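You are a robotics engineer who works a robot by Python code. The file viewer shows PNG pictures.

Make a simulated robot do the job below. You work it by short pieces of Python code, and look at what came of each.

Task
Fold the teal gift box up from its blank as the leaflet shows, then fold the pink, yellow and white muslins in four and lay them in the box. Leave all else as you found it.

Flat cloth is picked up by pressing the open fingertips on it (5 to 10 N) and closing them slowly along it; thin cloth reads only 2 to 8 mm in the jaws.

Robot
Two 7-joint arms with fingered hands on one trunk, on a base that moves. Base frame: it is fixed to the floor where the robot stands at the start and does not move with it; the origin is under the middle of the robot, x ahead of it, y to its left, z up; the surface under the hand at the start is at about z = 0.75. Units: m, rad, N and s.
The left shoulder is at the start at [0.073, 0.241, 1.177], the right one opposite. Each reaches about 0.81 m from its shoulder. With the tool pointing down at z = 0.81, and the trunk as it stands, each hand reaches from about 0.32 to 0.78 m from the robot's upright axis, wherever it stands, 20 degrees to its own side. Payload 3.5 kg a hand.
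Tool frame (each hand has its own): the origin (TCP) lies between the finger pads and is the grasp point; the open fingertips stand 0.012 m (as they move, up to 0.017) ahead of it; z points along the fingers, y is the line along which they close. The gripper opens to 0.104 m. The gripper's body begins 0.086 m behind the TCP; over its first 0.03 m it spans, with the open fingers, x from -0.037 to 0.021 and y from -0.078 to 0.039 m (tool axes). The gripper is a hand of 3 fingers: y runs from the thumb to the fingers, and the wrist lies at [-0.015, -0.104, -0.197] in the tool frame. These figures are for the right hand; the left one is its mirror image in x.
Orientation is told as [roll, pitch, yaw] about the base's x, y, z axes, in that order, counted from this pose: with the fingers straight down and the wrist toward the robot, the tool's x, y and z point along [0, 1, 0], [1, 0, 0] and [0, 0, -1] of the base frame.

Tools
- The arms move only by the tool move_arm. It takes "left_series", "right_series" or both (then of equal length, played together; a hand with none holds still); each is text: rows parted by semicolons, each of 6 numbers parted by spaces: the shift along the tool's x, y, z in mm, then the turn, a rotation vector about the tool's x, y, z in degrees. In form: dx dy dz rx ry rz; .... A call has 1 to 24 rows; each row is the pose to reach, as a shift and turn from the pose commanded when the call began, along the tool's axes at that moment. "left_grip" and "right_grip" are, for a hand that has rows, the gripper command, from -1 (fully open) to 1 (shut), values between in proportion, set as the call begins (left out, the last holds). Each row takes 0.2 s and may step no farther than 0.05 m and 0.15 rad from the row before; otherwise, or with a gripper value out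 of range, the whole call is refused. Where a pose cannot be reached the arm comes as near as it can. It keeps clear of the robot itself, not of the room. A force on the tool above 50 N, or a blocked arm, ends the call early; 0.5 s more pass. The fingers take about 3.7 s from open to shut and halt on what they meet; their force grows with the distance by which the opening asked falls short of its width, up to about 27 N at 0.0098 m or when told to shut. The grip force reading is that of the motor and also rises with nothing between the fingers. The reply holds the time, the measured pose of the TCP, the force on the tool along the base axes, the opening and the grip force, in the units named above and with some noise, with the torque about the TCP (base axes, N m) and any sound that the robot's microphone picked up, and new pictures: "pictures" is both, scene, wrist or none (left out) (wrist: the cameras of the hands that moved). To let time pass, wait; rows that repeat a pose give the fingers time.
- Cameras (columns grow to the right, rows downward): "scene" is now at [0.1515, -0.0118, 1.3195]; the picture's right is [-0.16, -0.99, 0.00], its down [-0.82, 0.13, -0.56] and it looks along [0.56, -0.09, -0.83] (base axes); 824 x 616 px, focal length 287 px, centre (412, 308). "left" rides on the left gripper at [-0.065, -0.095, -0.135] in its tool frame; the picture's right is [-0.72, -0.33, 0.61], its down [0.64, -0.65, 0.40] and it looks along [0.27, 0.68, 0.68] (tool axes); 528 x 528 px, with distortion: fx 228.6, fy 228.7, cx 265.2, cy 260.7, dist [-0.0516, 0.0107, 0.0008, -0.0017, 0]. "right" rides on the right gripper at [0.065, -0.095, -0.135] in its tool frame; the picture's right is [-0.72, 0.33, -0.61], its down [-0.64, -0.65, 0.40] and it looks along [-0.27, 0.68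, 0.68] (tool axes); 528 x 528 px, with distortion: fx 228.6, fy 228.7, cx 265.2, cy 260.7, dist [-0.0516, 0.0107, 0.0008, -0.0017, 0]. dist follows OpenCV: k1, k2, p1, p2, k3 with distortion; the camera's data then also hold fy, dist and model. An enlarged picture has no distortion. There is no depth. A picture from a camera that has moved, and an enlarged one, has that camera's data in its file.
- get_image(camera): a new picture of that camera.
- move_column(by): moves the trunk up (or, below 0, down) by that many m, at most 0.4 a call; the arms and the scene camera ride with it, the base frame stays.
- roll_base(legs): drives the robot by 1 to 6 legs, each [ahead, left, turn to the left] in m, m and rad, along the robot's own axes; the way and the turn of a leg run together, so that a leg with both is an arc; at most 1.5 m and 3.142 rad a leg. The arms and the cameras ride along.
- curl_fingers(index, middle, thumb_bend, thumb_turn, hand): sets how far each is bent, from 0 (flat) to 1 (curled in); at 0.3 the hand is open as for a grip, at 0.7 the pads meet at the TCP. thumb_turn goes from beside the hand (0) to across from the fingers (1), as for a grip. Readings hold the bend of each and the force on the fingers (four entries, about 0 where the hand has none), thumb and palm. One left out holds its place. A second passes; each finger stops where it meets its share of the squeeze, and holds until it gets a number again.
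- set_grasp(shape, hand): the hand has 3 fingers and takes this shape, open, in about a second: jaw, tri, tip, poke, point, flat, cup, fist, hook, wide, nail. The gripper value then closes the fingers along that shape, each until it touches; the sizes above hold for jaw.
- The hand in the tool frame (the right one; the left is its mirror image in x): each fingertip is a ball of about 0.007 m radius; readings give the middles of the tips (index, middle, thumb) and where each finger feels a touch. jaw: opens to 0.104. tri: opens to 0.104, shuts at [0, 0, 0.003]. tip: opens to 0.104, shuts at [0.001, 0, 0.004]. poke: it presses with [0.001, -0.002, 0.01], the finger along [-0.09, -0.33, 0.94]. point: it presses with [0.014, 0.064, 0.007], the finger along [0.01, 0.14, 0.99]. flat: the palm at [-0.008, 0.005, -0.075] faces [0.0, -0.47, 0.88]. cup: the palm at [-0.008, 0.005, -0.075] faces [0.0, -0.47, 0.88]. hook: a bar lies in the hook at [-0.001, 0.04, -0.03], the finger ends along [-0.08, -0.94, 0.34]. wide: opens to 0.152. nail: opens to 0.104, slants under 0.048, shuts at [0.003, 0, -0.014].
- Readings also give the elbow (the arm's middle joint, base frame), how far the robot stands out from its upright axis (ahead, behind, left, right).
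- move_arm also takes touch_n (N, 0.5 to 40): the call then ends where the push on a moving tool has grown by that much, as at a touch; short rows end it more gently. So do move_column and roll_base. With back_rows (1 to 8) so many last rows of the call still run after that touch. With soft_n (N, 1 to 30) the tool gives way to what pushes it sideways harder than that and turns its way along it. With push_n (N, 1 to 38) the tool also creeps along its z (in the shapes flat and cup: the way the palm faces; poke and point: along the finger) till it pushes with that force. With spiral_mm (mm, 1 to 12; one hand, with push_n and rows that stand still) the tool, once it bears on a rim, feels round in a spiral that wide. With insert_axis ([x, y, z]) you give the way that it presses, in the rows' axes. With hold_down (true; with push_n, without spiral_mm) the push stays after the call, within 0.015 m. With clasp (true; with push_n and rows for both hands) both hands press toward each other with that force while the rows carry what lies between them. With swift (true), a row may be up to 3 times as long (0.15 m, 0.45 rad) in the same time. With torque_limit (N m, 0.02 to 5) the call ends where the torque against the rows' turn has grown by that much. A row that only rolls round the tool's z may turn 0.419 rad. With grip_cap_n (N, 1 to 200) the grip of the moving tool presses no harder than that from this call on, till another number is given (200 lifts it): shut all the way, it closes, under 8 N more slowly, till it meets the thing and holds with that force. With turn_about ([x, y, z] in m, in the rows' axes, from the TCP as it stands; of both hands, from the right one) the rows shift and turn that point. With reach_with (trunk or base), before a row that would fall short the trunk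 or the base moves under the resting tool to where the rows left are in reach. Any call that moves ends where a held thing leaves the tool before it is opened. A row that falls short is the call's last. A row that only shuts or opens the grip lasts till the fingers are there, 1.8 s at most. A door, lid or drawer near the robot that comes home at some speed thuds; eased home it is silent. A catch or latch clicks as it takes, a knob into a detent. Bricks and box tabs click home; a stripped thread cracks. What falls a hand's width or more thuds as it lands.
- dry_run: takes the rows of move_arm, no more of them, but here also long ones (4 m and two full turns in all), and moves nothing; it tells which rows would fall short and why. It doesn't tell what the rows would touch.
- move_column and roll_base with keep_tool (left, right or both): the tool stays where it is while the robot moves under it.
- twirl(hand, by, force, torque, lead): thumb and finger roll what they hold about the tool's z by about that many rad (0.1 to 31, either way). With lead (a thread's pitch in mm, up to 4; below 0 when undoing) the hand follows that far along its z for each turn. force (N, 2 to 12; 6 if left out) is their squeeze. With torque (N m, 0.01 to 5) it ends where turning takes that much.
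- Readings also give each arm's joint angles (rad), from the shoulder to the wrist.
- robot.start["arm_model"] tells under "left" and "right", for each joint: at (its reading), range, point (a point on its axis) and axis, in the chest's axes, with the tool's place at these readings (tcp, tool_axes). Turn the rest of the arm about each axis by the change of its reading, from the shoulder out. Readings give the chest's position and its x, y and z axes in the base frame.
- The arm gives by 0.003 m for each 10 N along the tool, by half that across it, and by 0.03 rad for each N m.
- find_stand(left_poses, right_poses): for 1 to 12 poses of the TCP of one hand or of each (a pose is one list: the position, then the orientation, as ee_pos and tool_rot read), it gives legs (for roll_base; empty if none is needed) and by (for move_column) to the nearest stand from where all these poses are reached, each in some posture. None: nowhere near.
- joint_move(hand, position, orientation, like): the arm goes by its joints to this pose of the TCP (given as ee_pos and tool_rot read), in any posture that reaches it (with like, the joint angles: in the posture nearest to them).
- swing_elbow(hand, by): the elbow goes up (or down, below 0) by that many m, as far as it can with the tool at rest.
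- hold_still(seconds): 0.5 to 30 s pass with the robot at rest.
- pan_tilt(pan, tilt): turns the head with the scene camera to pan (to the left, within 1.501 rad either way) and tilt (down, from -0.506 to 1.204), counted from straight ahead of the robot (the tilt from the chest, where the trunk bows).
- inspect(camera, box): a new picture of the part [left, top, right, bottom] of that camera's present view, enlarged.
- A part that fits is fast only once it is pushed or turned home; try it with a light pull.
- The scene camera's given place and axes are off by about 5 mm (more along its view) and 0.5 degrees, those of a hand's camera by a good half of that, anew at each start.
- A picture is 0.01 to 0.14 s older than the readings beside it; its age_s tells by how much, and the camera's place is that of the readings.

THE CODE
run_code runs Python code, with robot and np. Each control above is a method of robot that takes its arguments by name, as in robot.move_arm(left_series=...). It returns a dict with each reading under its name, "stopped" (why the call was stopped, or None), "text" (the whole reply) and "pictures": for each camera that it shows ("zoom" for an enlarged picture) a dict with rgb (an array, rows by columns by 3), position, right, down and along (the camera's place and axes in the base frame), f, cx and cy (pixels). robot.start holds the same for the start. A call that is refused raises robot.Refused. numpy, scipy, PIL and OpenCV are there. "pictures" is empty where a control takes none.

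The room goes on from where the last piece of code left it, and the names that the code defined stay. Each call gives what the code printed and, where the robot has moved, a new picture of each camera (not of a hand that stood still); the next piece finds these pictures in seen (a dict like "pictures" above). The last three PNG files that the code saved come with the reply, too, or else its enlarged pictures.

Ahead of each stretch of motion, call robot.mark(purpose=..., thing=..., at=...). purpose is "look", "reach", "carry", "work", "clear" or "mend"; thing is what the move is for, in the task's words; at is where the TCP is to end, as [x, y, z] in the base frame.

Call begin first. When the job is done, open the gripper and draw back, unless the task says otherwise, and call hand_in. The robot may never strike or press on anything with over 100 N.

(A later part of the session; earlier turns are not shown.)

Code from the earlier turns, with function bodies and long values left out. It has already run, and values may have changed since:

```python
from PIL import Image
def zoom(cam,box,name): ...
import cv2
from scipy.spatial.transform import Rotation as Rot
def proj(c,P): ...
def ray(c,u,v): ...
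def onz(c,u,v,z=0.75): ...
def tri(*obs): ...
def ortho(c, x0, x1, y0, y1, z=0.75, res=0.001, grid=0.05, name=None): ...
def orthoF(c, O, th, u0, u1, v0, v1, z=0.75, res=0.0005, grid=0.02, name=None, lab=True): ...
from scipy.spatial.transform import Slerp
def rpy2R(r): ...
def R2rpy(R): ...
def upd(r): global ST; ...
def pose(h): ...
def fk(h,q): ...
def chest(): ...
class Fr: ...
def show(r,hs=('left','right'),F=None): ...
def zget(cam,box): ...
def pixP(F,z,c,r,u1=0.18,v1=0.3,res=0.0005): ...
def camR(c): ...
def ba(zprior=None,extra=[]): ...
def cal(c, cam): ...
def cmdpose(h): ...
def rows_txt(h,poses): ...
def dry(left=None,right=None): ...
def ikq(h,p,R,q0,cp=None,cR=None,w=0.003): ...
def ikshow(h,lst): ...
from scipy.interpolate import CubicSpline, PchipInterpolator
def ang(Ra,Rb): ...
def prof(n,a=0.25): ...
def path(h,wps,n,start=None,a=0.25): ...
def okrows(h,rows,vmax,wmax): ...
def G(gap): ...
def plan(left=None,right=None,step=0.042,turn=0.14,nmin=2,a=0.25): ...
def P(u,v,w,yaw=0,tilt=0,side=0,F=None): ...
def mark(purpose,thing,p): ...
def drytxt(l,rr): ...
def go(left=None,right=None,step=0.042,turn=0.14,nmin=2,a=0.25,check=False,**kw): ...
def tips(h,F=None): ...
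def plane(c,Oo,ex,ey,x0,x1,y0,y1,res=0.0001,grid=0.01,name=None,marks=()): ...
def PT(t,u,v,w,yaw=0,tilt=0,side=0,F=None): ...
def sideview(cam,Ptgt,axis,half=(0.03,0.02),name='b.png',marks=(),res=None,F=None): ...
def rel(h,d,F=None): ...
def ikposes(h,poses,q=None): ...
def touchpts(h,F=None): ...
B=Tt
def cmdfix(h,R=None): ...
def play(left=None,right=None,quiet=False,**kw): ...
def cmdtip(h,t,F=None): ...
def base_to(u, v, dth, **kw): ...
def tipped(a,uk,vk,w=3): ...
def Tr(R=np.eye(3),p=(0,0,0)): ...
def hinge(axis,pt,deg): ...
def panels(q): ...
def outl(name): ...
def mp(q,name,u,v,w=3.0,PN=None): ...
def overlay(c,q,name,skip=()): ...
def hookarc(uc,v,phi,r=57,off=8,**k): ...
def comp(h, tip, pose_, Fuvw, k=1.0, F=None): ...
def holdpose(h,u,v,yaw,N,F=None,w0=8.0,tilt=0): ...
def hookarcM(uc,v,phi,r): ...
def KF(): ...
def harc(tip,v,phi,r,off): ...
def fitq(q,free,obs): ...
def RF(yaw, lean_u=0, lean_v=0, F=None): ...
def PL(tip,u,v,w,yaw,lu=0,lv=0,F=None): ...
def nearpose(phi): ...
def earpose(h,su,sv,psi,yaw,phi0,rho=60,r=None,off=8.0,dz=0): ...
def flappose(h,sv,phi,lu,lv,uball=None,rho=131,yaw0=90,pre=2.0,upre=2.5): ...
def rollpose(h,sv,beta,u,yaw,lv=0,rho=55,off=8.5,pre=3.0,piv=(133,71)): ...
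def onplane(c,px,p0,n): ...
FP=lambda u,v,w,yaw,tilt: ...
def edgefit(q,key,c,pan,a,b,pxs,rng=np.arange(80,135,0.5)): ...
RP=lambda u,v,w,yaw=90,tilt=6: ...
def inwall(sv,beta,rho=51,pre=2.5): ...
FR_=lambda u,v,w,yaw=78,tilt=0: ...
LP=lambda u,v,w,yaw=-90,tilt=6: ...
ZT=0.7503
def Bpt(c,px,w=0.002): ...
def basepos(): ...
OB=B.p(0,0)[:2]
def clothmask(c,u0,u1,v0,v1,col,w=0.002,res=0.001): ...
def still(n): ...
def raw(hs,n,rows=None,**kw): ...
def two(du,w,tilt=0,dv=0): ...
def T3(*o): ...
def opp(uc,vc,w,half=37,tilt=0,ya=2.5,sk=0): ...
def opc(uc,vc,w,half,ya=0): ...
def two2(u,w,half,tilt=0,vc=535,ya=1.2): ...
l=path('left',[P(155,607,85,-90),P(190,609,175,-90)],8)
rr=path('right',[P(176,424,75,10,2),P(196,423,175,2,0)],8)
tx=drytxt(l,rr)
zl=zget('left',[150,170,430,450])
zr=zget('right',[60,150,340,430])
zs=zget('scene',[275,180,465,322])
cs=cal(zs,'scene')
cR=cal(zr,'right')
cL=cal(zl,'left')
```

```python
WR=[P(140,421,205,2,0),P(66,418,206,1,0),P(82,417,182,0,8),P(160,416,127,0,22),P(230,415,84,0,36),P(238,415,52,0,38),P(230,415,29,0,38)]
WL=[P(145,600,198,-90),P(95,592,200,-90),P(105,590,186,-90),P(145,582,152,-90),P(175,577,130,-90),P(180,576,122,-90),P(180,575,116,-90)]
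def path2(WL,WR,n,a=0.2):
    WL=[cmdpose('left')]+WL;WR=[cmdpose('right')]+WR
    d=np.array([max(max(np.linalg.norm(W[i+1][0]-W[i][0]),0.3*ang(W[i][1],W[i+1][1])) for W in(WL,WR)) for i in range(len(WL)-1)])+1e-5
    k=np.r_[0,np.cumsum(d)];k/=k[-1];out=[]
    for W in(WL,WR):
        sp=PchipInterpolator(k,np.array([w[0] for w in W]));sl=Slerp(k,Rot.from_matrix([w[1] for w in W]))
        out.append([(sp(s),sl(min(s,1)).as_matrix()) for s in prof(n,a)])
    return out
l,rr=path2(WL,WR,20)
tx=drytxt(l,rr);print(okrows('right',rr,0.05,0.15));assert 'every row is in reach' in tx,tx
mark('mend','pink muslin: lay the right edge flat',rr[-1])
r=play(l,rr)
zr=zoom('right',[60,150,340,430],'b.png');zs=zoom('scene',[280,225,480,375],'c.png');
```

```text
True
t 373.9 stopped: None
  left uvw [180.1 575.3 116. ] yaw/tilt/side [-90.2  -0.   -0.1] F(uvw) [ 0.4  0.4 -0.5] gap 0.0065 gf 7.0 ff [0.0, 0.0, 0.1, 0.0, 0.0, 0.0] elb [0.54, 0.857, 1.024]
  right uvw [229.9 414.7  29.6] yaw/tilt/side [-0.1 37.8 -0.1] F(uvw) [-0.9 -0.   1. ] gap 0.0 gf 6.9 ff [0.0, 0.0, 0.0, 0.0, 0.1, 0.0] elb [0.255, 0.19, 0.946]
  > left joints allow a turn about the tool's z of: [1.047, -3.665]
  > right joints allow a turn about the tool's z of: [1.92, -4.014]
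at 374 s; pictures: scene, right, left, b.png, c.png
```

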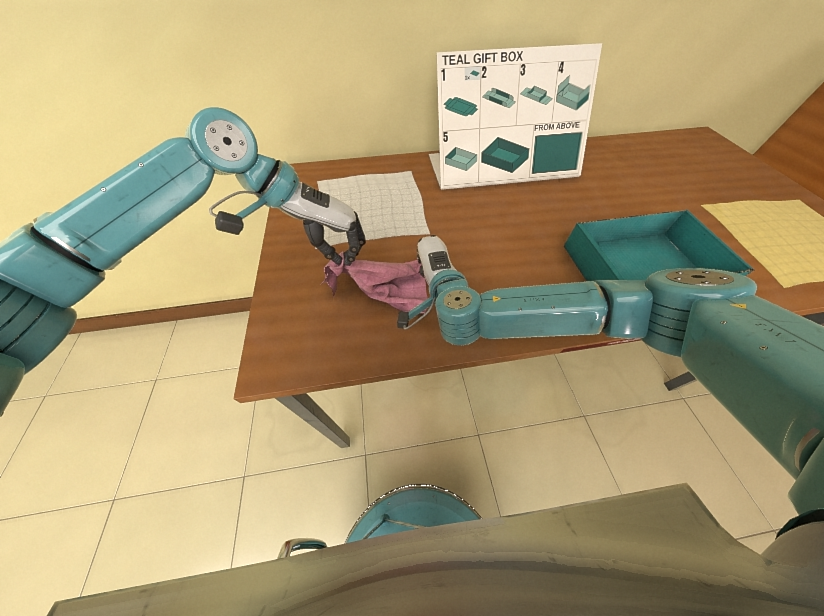

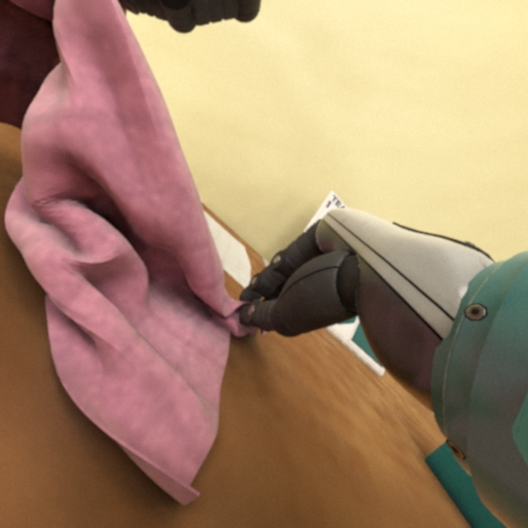

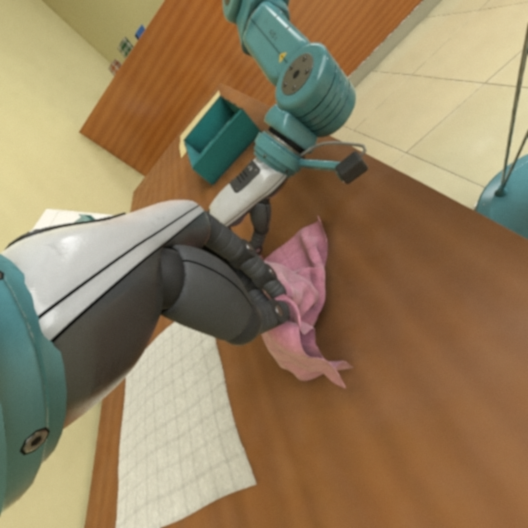

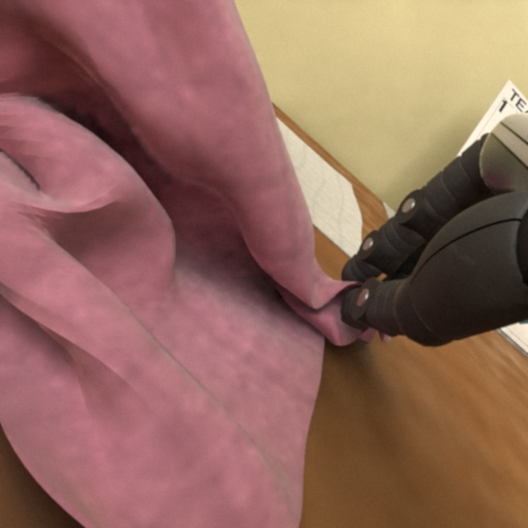

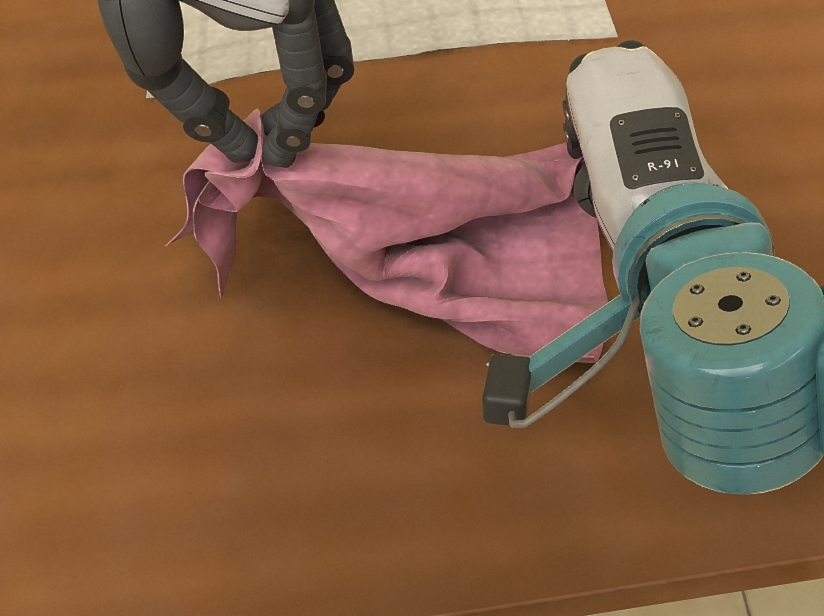

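```python
l,rr=path2([P(208,572,108,-90)],[P(284,414,27,0,30)],5)
tx=drytxt(l,rr);assert 'every row is in reach' in tx,tx
r=play(l,rr)
zr=zoom('right',[100,190,380,470],'b.png')
r1=path('right',[P(286,414,30,0,30)],4);r2=path('right',[P(275,405,58,0,22),P(215,365,85,0,4)],6,start=r1[-1])
tx=drytxt(None,r1+r2);assert 'every row is in reach' in tx,tx
r=play(None,r1+r2,right_grip=G(0.042))
zs=zoom('scene',[290,215,480,357],'c.png');cs=cal(zs,'scene');orthoF(cs,OB,B.th,0.06,0.38,0.34,0.68,z=ZT+0.003,name='a.png');
```

```text
t 375.6 stopped: None
  left uvw [207.9 572.  108.3] yaw/tilt/side [-90.2   0.1  -0.1] F(uvw) [-0.1 -0.  -1. ] gap 0.0065 gf 7.1 ff [0.0, 0.1, 0.0, 0.0, 0.1, 0.0] elb [0.541, 0.831, 1.025]
  right uvw [284.7 413.7  27.4] yaw/tilt/side [-0.2 29.9 -0.1] F(uvw) [-1.  -0.2  0.5] gap 0.0 gf 7.1 ff [0.0, 0.0, 0.1, 0.0, 0.1, 0.0] elb [0.282, 0.2, 0.967]
  > left joints allow a turn about the tool's z of: [0.698, -3.316]
  > right joints allow a turn about the tool's z of: [1.396, -2.793]
t 379.4 stopped: None
  right uvw [215.  364.7  85.5] yaw/tilt/side [0.2 4.  0.1] F(uvw) [0.5 0.3 0.5] gap 0.0409 gf 0.1 ff [0.0, 0.1, 0.1, 0.0, 0.0, 0.0] elb [0.257, 0.149, 1.034]
  > right joints allow a turn about the tool's z of: [2.443, -2.443]
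at 379 s; pictures: scene, right, left, b.png, c.png, a.png
```

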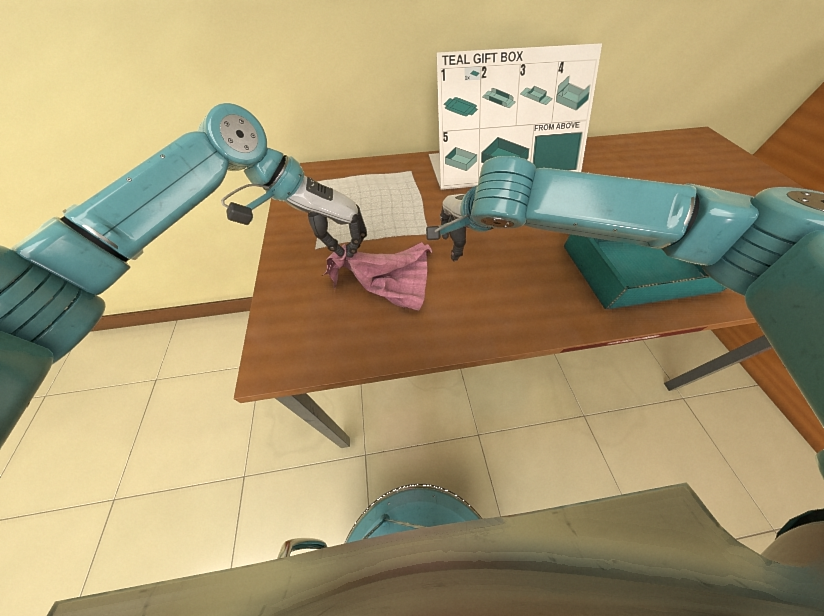

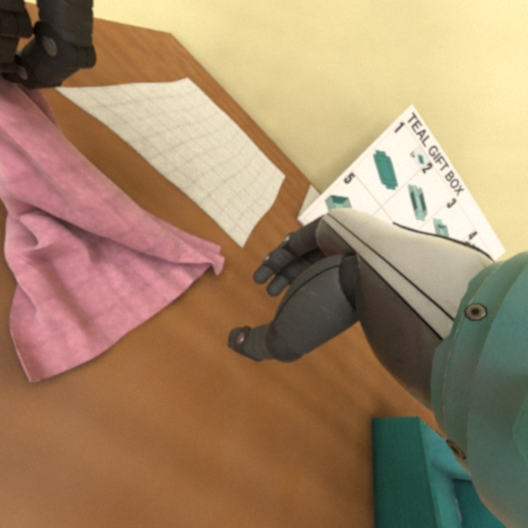

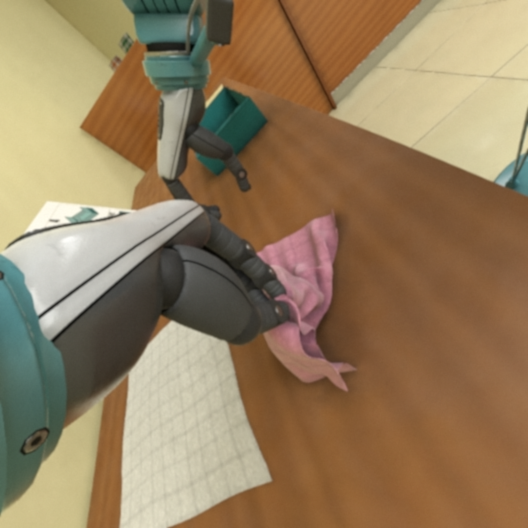

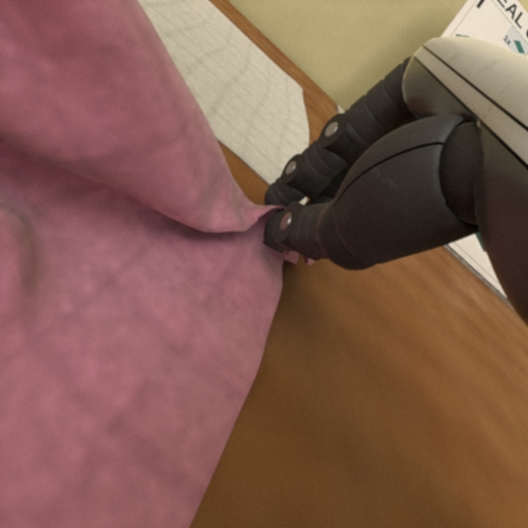

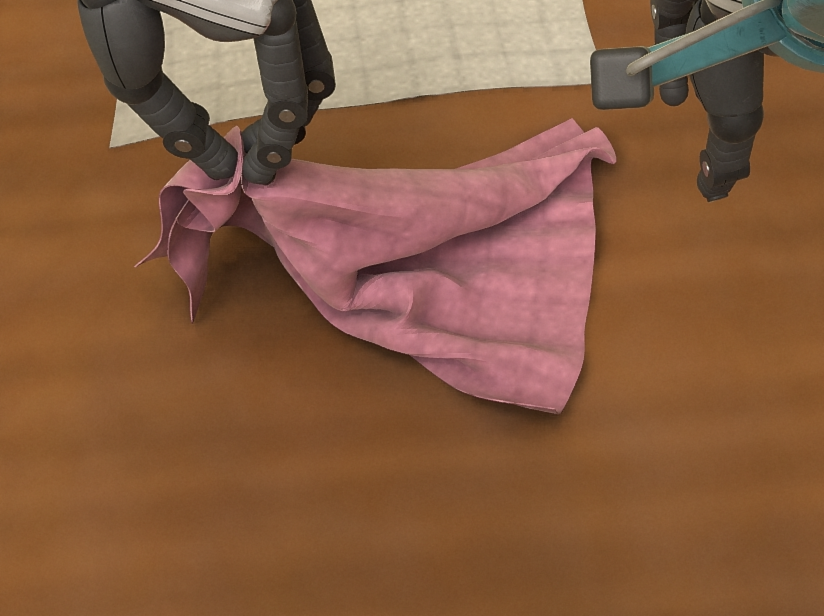

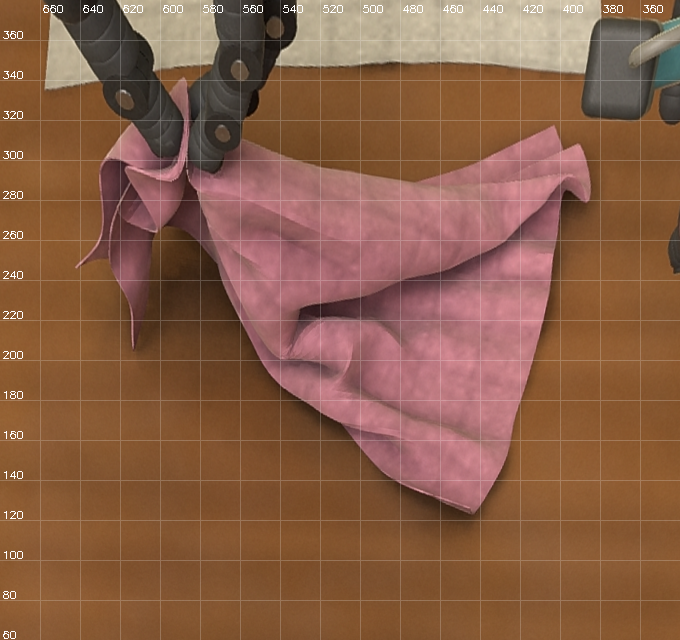

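```python
zs2=zget('scene',[375,238,445,318]);cs2=cal(zs2,'scene')
im=orthoF(cs2,OB,B.th,0.11,0.33,0.38,0.54,z=ZT+0.002,res=0.00028,grid=0)
g=im.astype(float)[...,0];g=cv2.GaussianBlur(g,(0,0),3)-cv2.GaussianBlur(g,(0,0),22);g=np.clip(128+g*14,0,255).astype(np.uint8)
im2=orthoF(cs2,OB,B.th,0.11,0.33,0.38,0.54,z=ZT+0.002,res=0.00028,grid=0.02)
Image.fromarray(np.concatenate([im2,np.stack([g]*3,-1)],1)).save('a.png')
zoom('right',[0,290,110,400],'b.png');zoom('left',[280,190,360,270],'c.png');
```

```text
at 379 s; pictures: a.png, b.png, c.png
```

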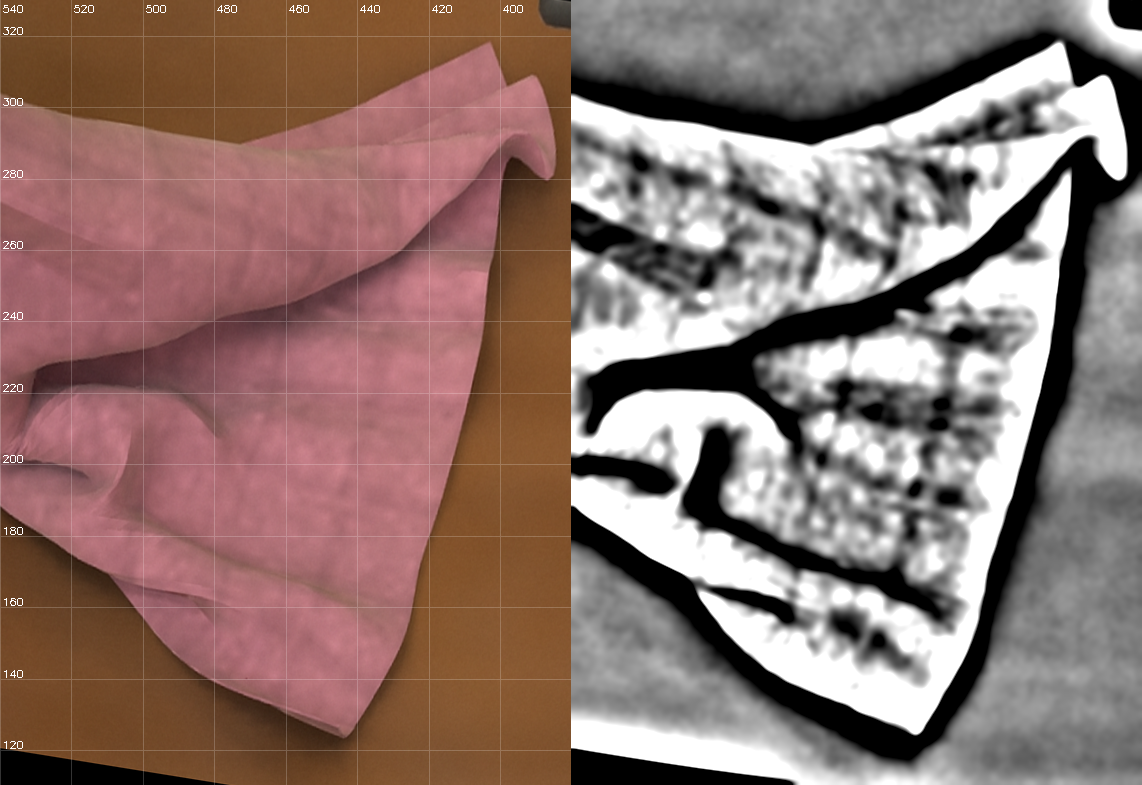

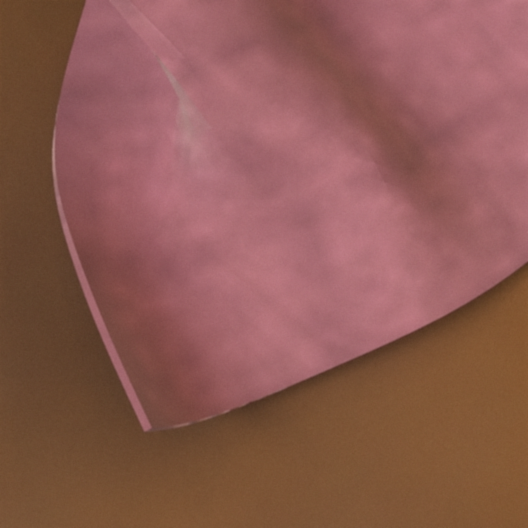

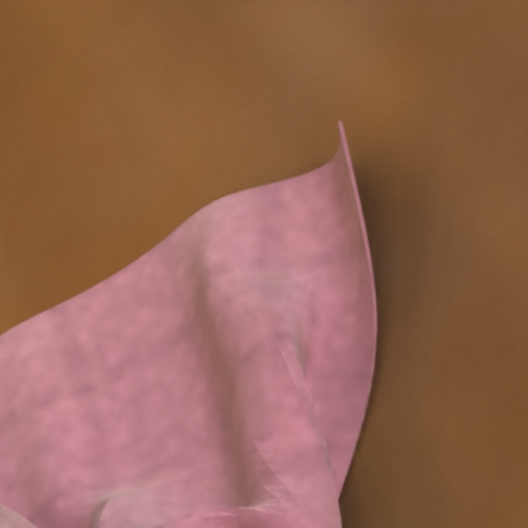

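```python
rr=plan(None,[P(196,412,45,-6,10),P(200,428,18,-8,8),P(225,428,16.5,-8,4),P(241,427,16,-8,0)],step=0.022,a=0.25)[1]
tx=drytxt(None,rr);print(len(rr));assert 'every row is in reach' in tx,tx
mark('mend','pink muslin: middle of the right edge',rr[-1])
r=play(None,rr,right_grip=G(0.036))
r=raw(('right',),4,rows='0 0 2 0 0 0;0 0 3 0 0 0;0 0 3 0 0 0;0 0 3 0 0 0',push_n=7);print(tips('right',B))
zoom('right',[140,190,340,390],'b.png');zoom('left',[200,190,360,350],'c.png');
```

```text
10
t 381.8 stopped: None
  right uvw [241.4 426.5  16.3] yaw/tilt/side [-8.2  0.2  0. ] F(uvw) [0.  0.  0.1] gap 0.0363 gf 0.0 ff [0.1, 0.1, 0.1, 0.0, 0.1, 0.1] elb [0.314, 0.219, 0.999]
  > right joints allow a turn about the tool's z of: [0.873, -1.92]
t 383.0 stopped: None
  right uvw [241.9 426.7  12.1] yaw/tilt/side [-8.2  0.3  0. ] F(uvw) [ 0.3 -0.8  7.9] gap 0.0366 gf 0.0 ff [0.0, 0.1, 0.0, 0.0, 0.0, 0.0] elb [0.314, 0.22, 0.996]
  > left_mean force: [0.53, 0.14, -0.9]
  > right_mean force: [-0.06, -0.66, 8.35]
  > right joints allow a turn about the tool's z of: [0.698, -1.92]
[[268.0998 429.0164   8.328 ]
 [265.1975 412.3601   7.7256]
 [216.4782 429.0799   8.7725]]
at 383 s; pictures: scene, right, b.png, c.png
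```

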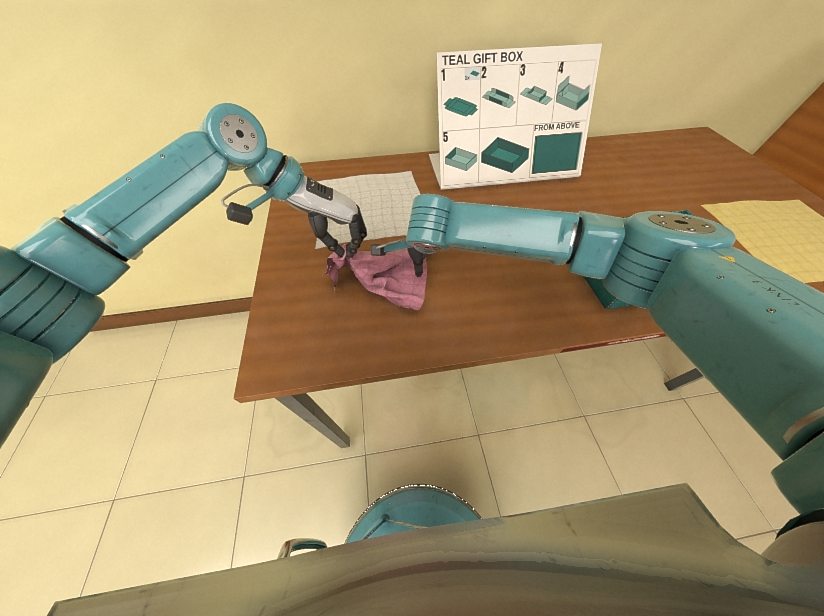

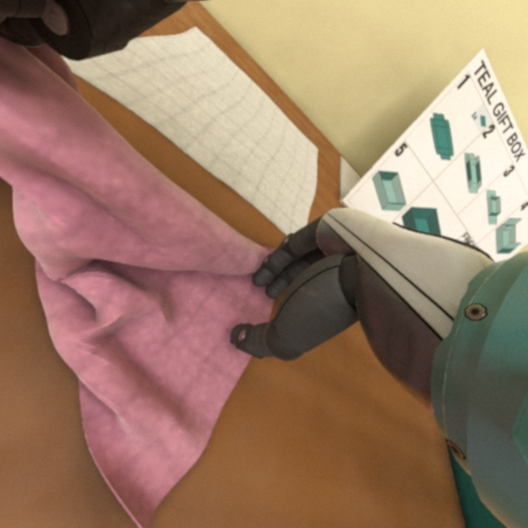

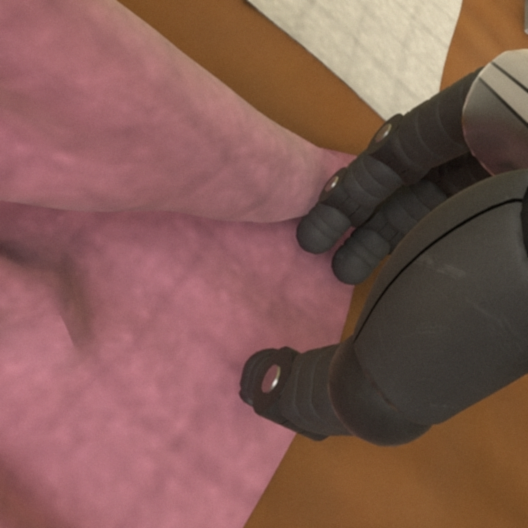

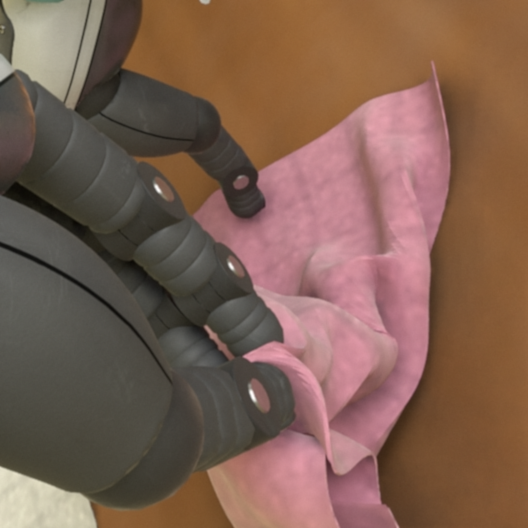

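```python
r=raw(('right',),2,push_n=7,right_grip=1,grip_cap_n=7);print(tips('right',B))
zoom('right',[140,190,340,390],'b.png')
l,rr=path2([P(214,585,125,-90),P(222,606,185,-90)],[P(238,420,75,-4,0),P(232,412,185,0,0)],9)
tx=drytxt(l,rr);assert 'every row is in reach' in tx,tx
r=play(l,rr)
zl=zoom('left',[150,170,430,450],'a.png');zs=zoom('scene',[275,170,465,312],'c.png');
```

```text
t 385.4 stopped: None
  right uvw [241.3 426.6  12.1] yaw/tilt/side [-8.2  0.2  0. ] F(uvw) [-1.3 -0.6  6.2] gap 0.0 gf 6.5 ff [0.0, 0.2, 0.0, 0.1, 0.1, 0.0] elb [0.314, 0.22, 0.996]
  > left_mean force: [0.52, 0.32, -0.66]
  > right_mean force: [-0.65, 0.23, 6.26]
  > right joints allow a turn about the tool's z of: [0.698, -1.92]
[[242.5055 432.2101   9.1012]
 [239.8558 415.2143   8.6006]
 [229.6604 428.6053   8.9646]]
t 387.9 stopped: None
  left uvw [222.2 606.1 185.2] yaw/tilt/side [-90.2   0.1  -0.1] F(uvw) [ 0.4 -0.2 -1.5] gap 0.0065 gf 6.8 ff [0.0, 0.2, 0.1, 0.0, 0.0, 0.1] elb [0.548, 0.837, 1.067]
  right uvw [231.7 411.8 185.3] yaw/tilt/side [-0.3 -0.2  0.2] F(uvw) [ 0.4  0.4 -0.2] gap 0.0 gf 6.9 ff [0.0, 0.0, 0.0, 0.1, 0.0, 0.0] elb [0.308, 0.186, 1.078]
  > left joints allow a turn about the tool's z of: [0.524, -3.316]
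  > right joints allow a turn about the tool's z of: [1.745, -1.92]
at 388 s; pictures: scene, right, left, b.png, a.png, c.png
```

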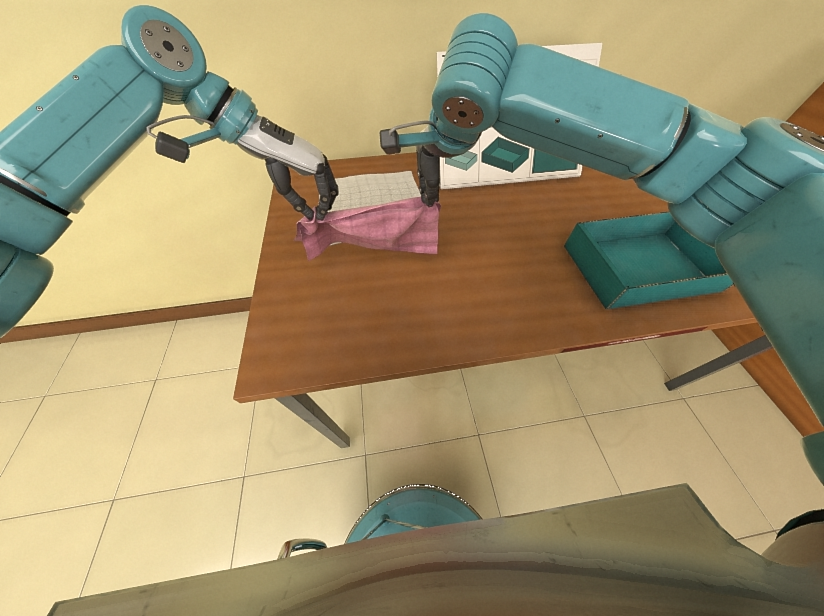

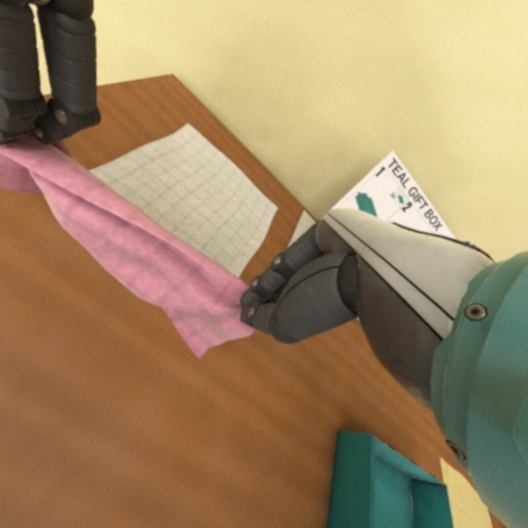

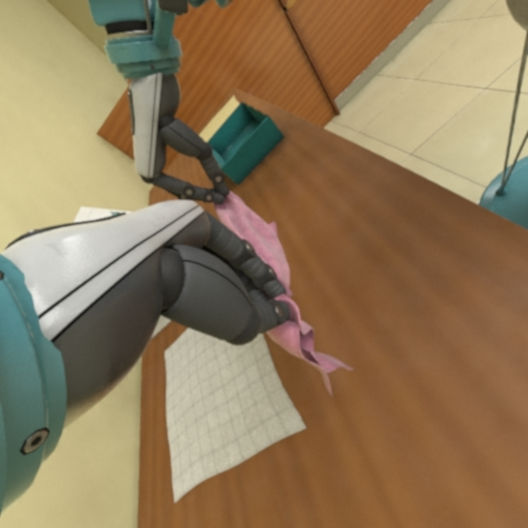

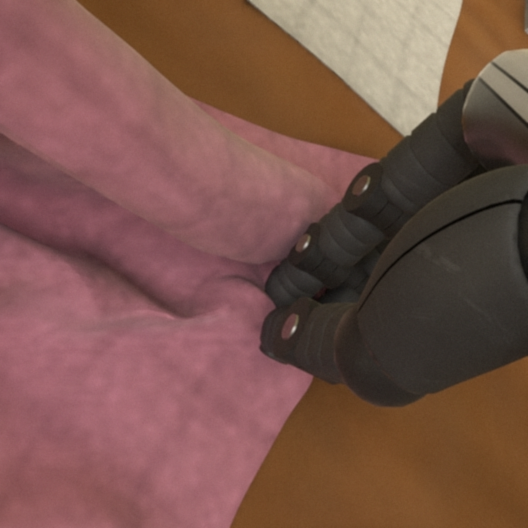

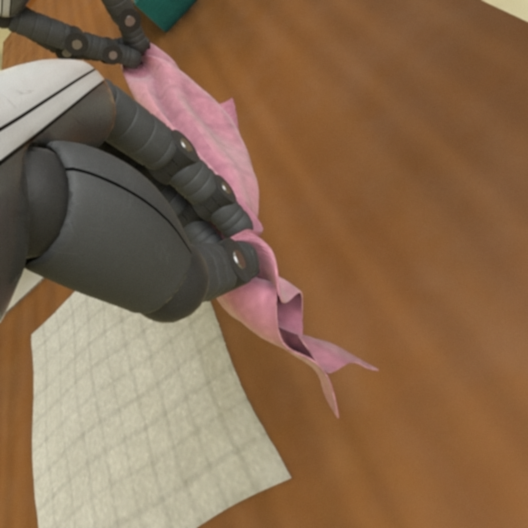

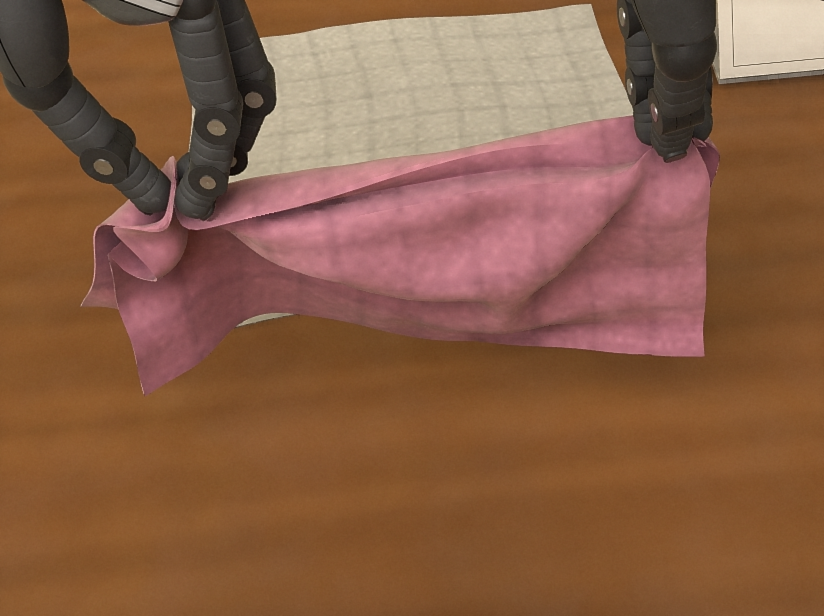

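```python
zoom('scene',[400,180,455,235],'c.png');zoom('right',[180,240,300,360],'b.png');zoom('left',[195,170,275,250],'a.png');
```

```text
at 389 s; pictures: c.png, b.png, a.png
```

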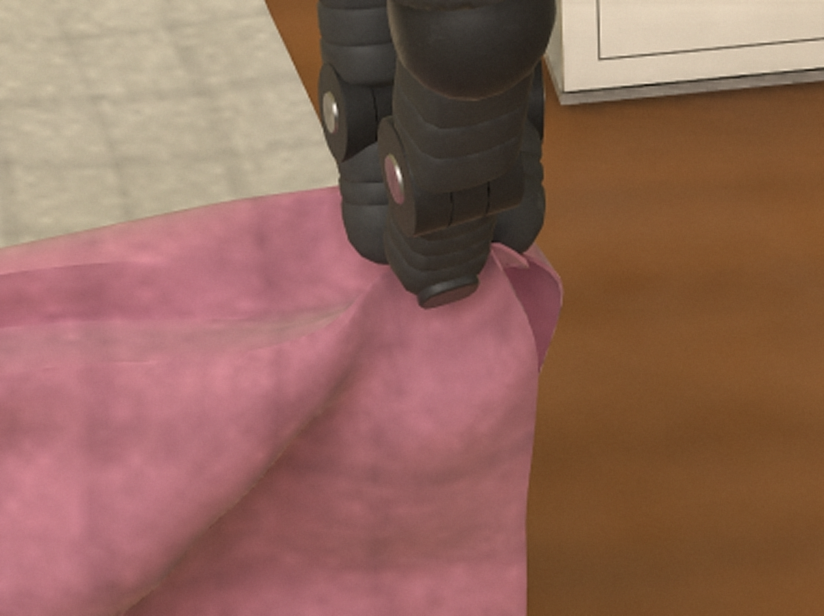

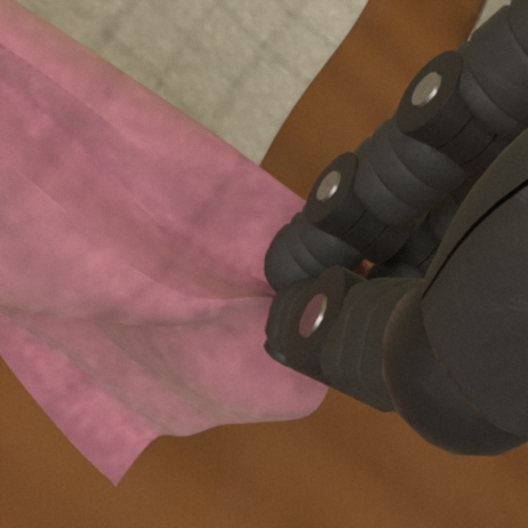

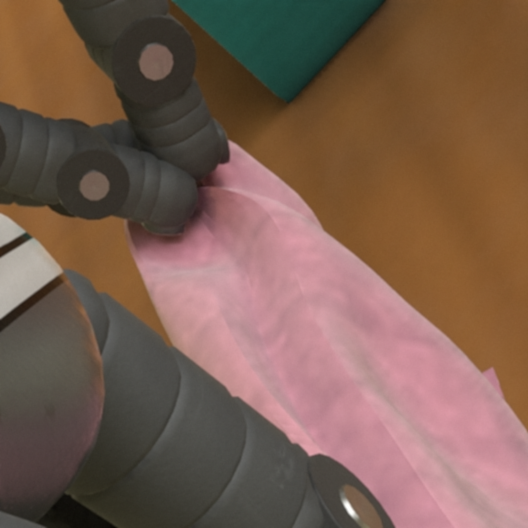

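```python
l,rr=path2([P(236,612,185,-90)],[P(240,405,185,0,0)],4)
tx=drytxt(l,rr);assert 'every row is in reach' in tx,tx
r=play(l,rr)
zl=zoom('left',[150,170,430,450],'a.png');zr=zoom('right',[60,150,340,430],'b.png');zs=zoom('scene',[275,165,465,307],'c.png');
```

```text
t 390.0 stopped: None
  left uvw [235.5 612.3 184.9] yaw/tilt/side [-90.2   0.1  -0.1] F(uvw) [ 0.2  0.3 -0.9] gap 0.0065 gf 7.0 ff [0.0, 0.0, 0.1, 0.1, 0.1, 0.0] elb [0.548, 0.827, 1.07]
  right uvw [239.6 404.1 185.4] yaw/tilt/side [-0.3 -0.1  0.2] F(uvw) [0.1 0.6 0.3] gap 0.0 gf 2.5 ff [0.0, 0.0, 0.1, 0.0, 0.0, 0.0] elb [0.306, 0.184, 1.078]
  > left joints allow a turn about the tool's z of: [0.349, -3.316]
  > right joints allow a turn about the tool's z of: [1.745, -1.92]
at 391 s; pictures: scene, right, left, a.png, b.png, c.png
```

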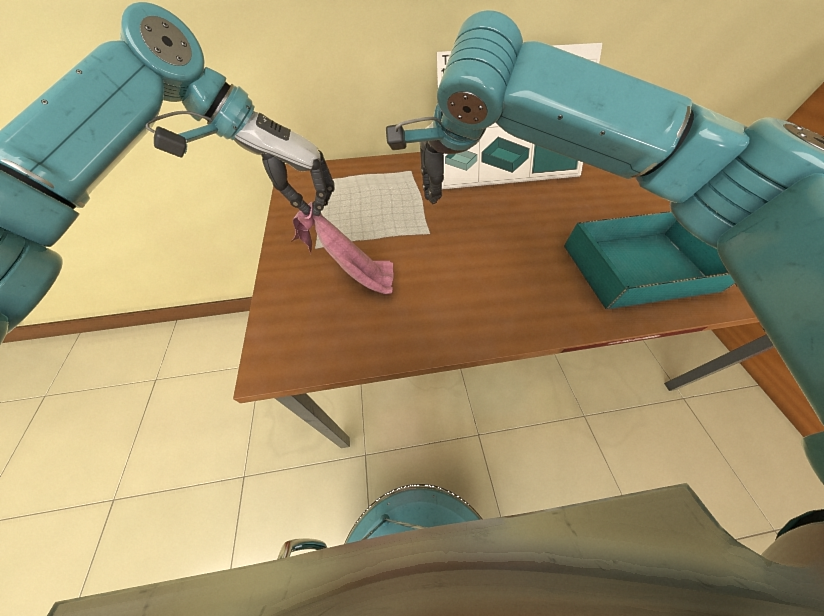

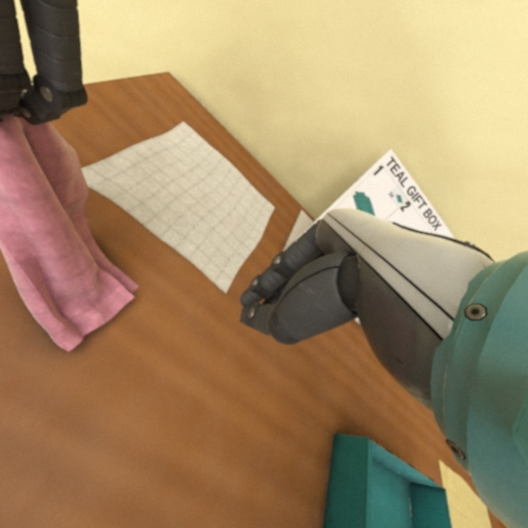

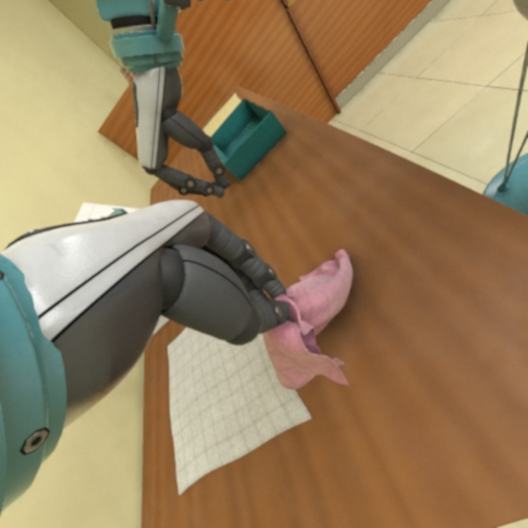

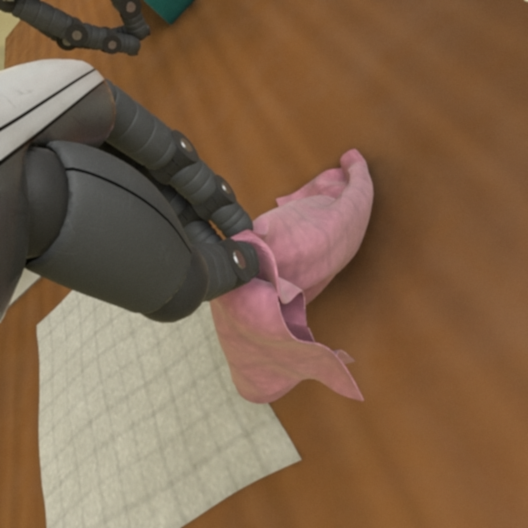

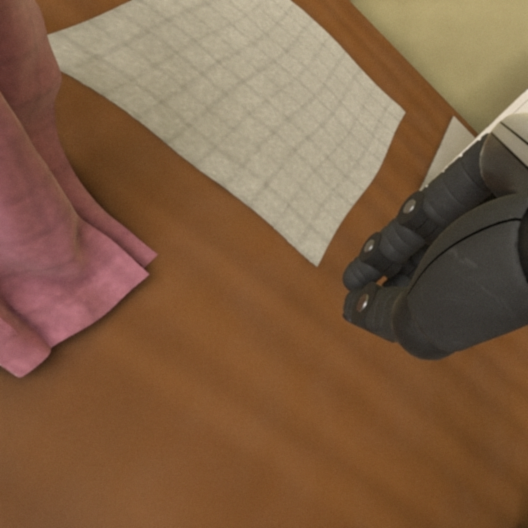

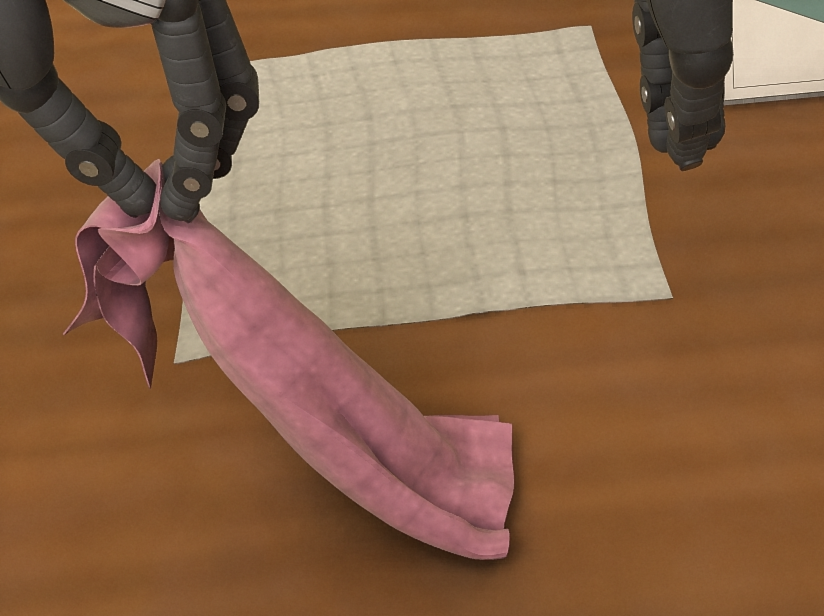

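```python
l,rr=path2([P(215,652,135,-90),P(196,684,75,-90),P(188,700,32,-90)],[P(215,400,150,25,0),P(190,400,115,55,0),P(180,410,90,80,0)],12)
tx=drytxt(l,rr);assert 'every row is in reach' in tx,tx
assert okrows('right',rr,0.05,0.15)
mark('mend','pink muslin: open it out again',l[-1])
r=play(l,rr,right_grip=G(0.032))
zr=zoom('right',[140,130,380,370],'b.png');zs=zoom('scene',[280,235,470,377],'c.png');cs=cal(zs,'scene');orthoF(cs,OB,B.th,0.08,0.32,0.42,0.76,z=ZT+0.003,name='a.png');
```

```text
t 394.4 stopped: None
  left uvw [187.9 700.6  32. ] yaw/tilt/side [-90.2  -0.   -0.1] F(uvw) [ 0.2  0.1 -0.9] gap 0.0065 gf 7.1 ff [0.0, 0.0, 0.0, 0.1, 0.1, 0.0] elb [0.519, 0.923, 0.992]
  right uvw [179.6 410.   90.2] yaw/tilt/side [79.9  0.1 -0.1] F(uvw) [ 0.5 -0.2  0.8] gap 0.0295 gf 0.0 ff [0.0, 0.0, 0.0, 0.0, 0.0, 0.0] elb [0.268, 0.16, 1.024]
  > left joints allow a turn about the tool's z of: [1.047, -4.014]
  > right joints allow a turn about the tool's z of: [3.84, -1.396]
at 394 s; pictures: scene, right, left, b.png, c.png, a.png
```

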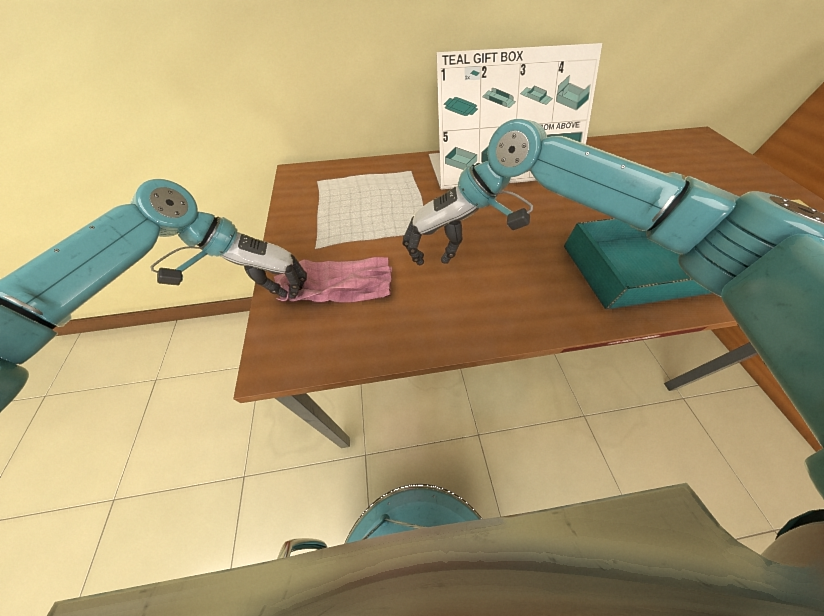

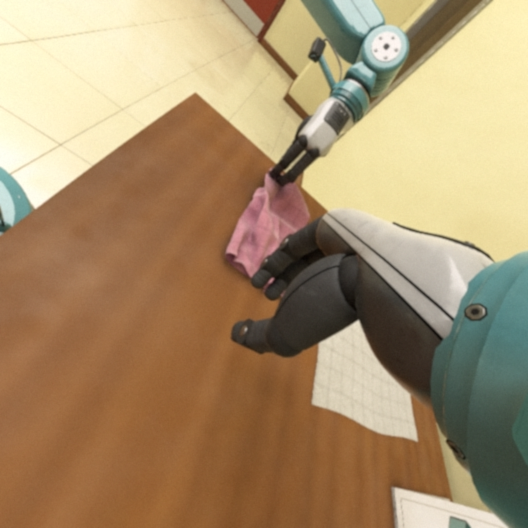

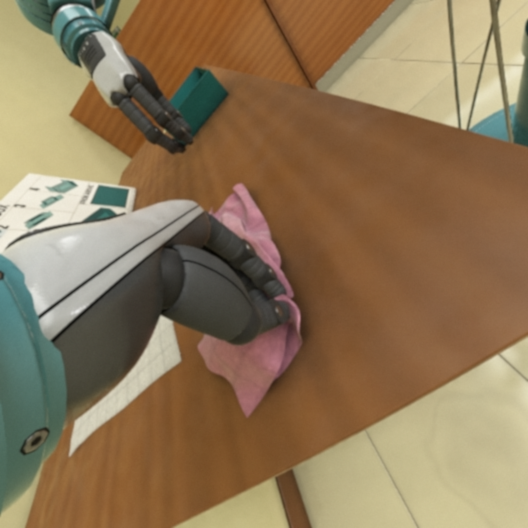

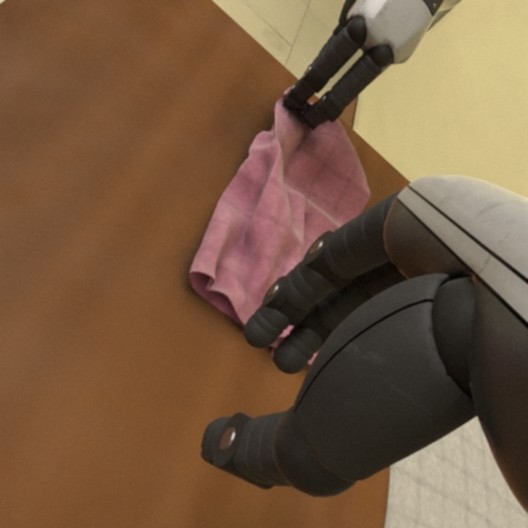

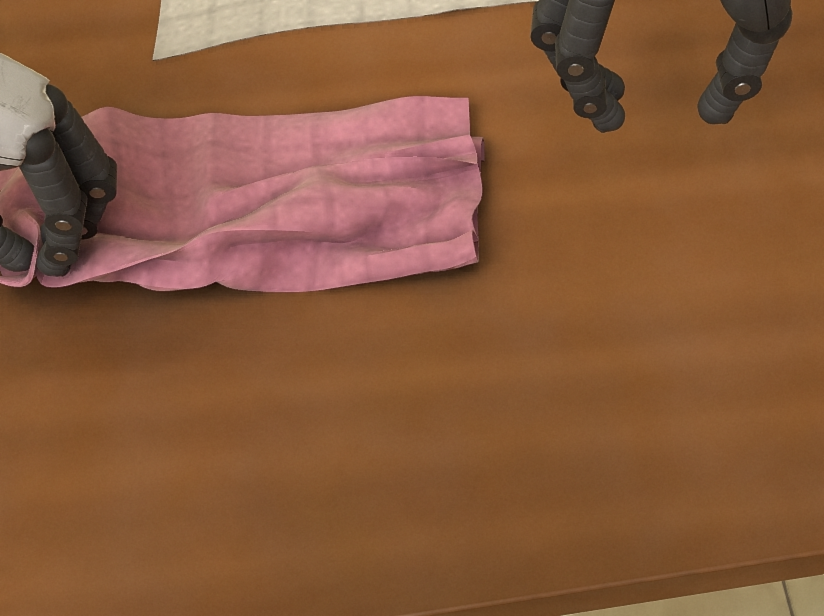

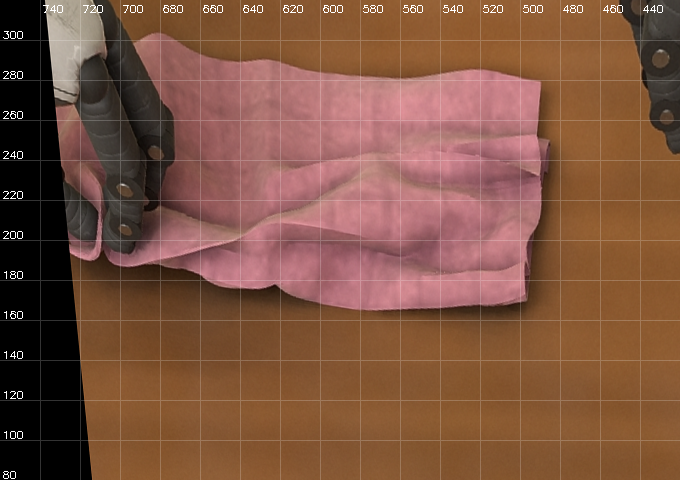

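```python
l1=path('left',[P(188,703,35,-90)],4);r1=path('right',[P(182,412,90,62,0)],4)
l2=path('left',[P(186,712,70,-78),P(185,770,105,-5)],11,start=l1[-1],a=0.12);r2=path('right',[P(200,425,90,2,0)],11,start=r1[-1])
tx=drytxt(l1+l2,r1+r2);print(okrows('left',l1+l2,0.05,0.15));assert 'every row is in reach' in tx,tx
r=play(l1+l2,r1+r2,left_grip=G(0.032))
zl=zoom('left',[270,120,528,378],'b.png');zs=zoom('scene',[250,225,420,352],'c.png');cs=cal(zs,'scene');orthoF(cs,OB,B.th,0.12,0.36,0.45,0.79,z=ZT+0.003,name='a.png');
```

```text
False
t 397.8 stopped: None
  left uvw [185.2 770.1 105.3] yaw/tilt/side [-4.8  0.2 -0.2] F(uvw) [ 0.4 -0.4 -0.7] gap 0.0313 gf 0.0 ff [0.0, 0.0, 0.0, 0.0, 0.0, 0.0] elb [0.487, 1.013, 1.031]
  right uvw [200.4 424.2  89.9] yaw/tilt/side [ 2.  -0.   0.1] F(uvw) [0.2 0.2 0.6] gap 0.0295 gf 0.0 ff [0.0, 0.0, 0.1, 0.1, 0.1, 0.0] elb [0.293, 0.185, 1.018]
  > left joints allow a turn about the tool's z of: [3.316, -2.443]
  > right joints allow a turn about the tool's z of: [2.094, -2.269]
at 398 s; pictures: scene, right, left, b.png, c.png, a.png
```

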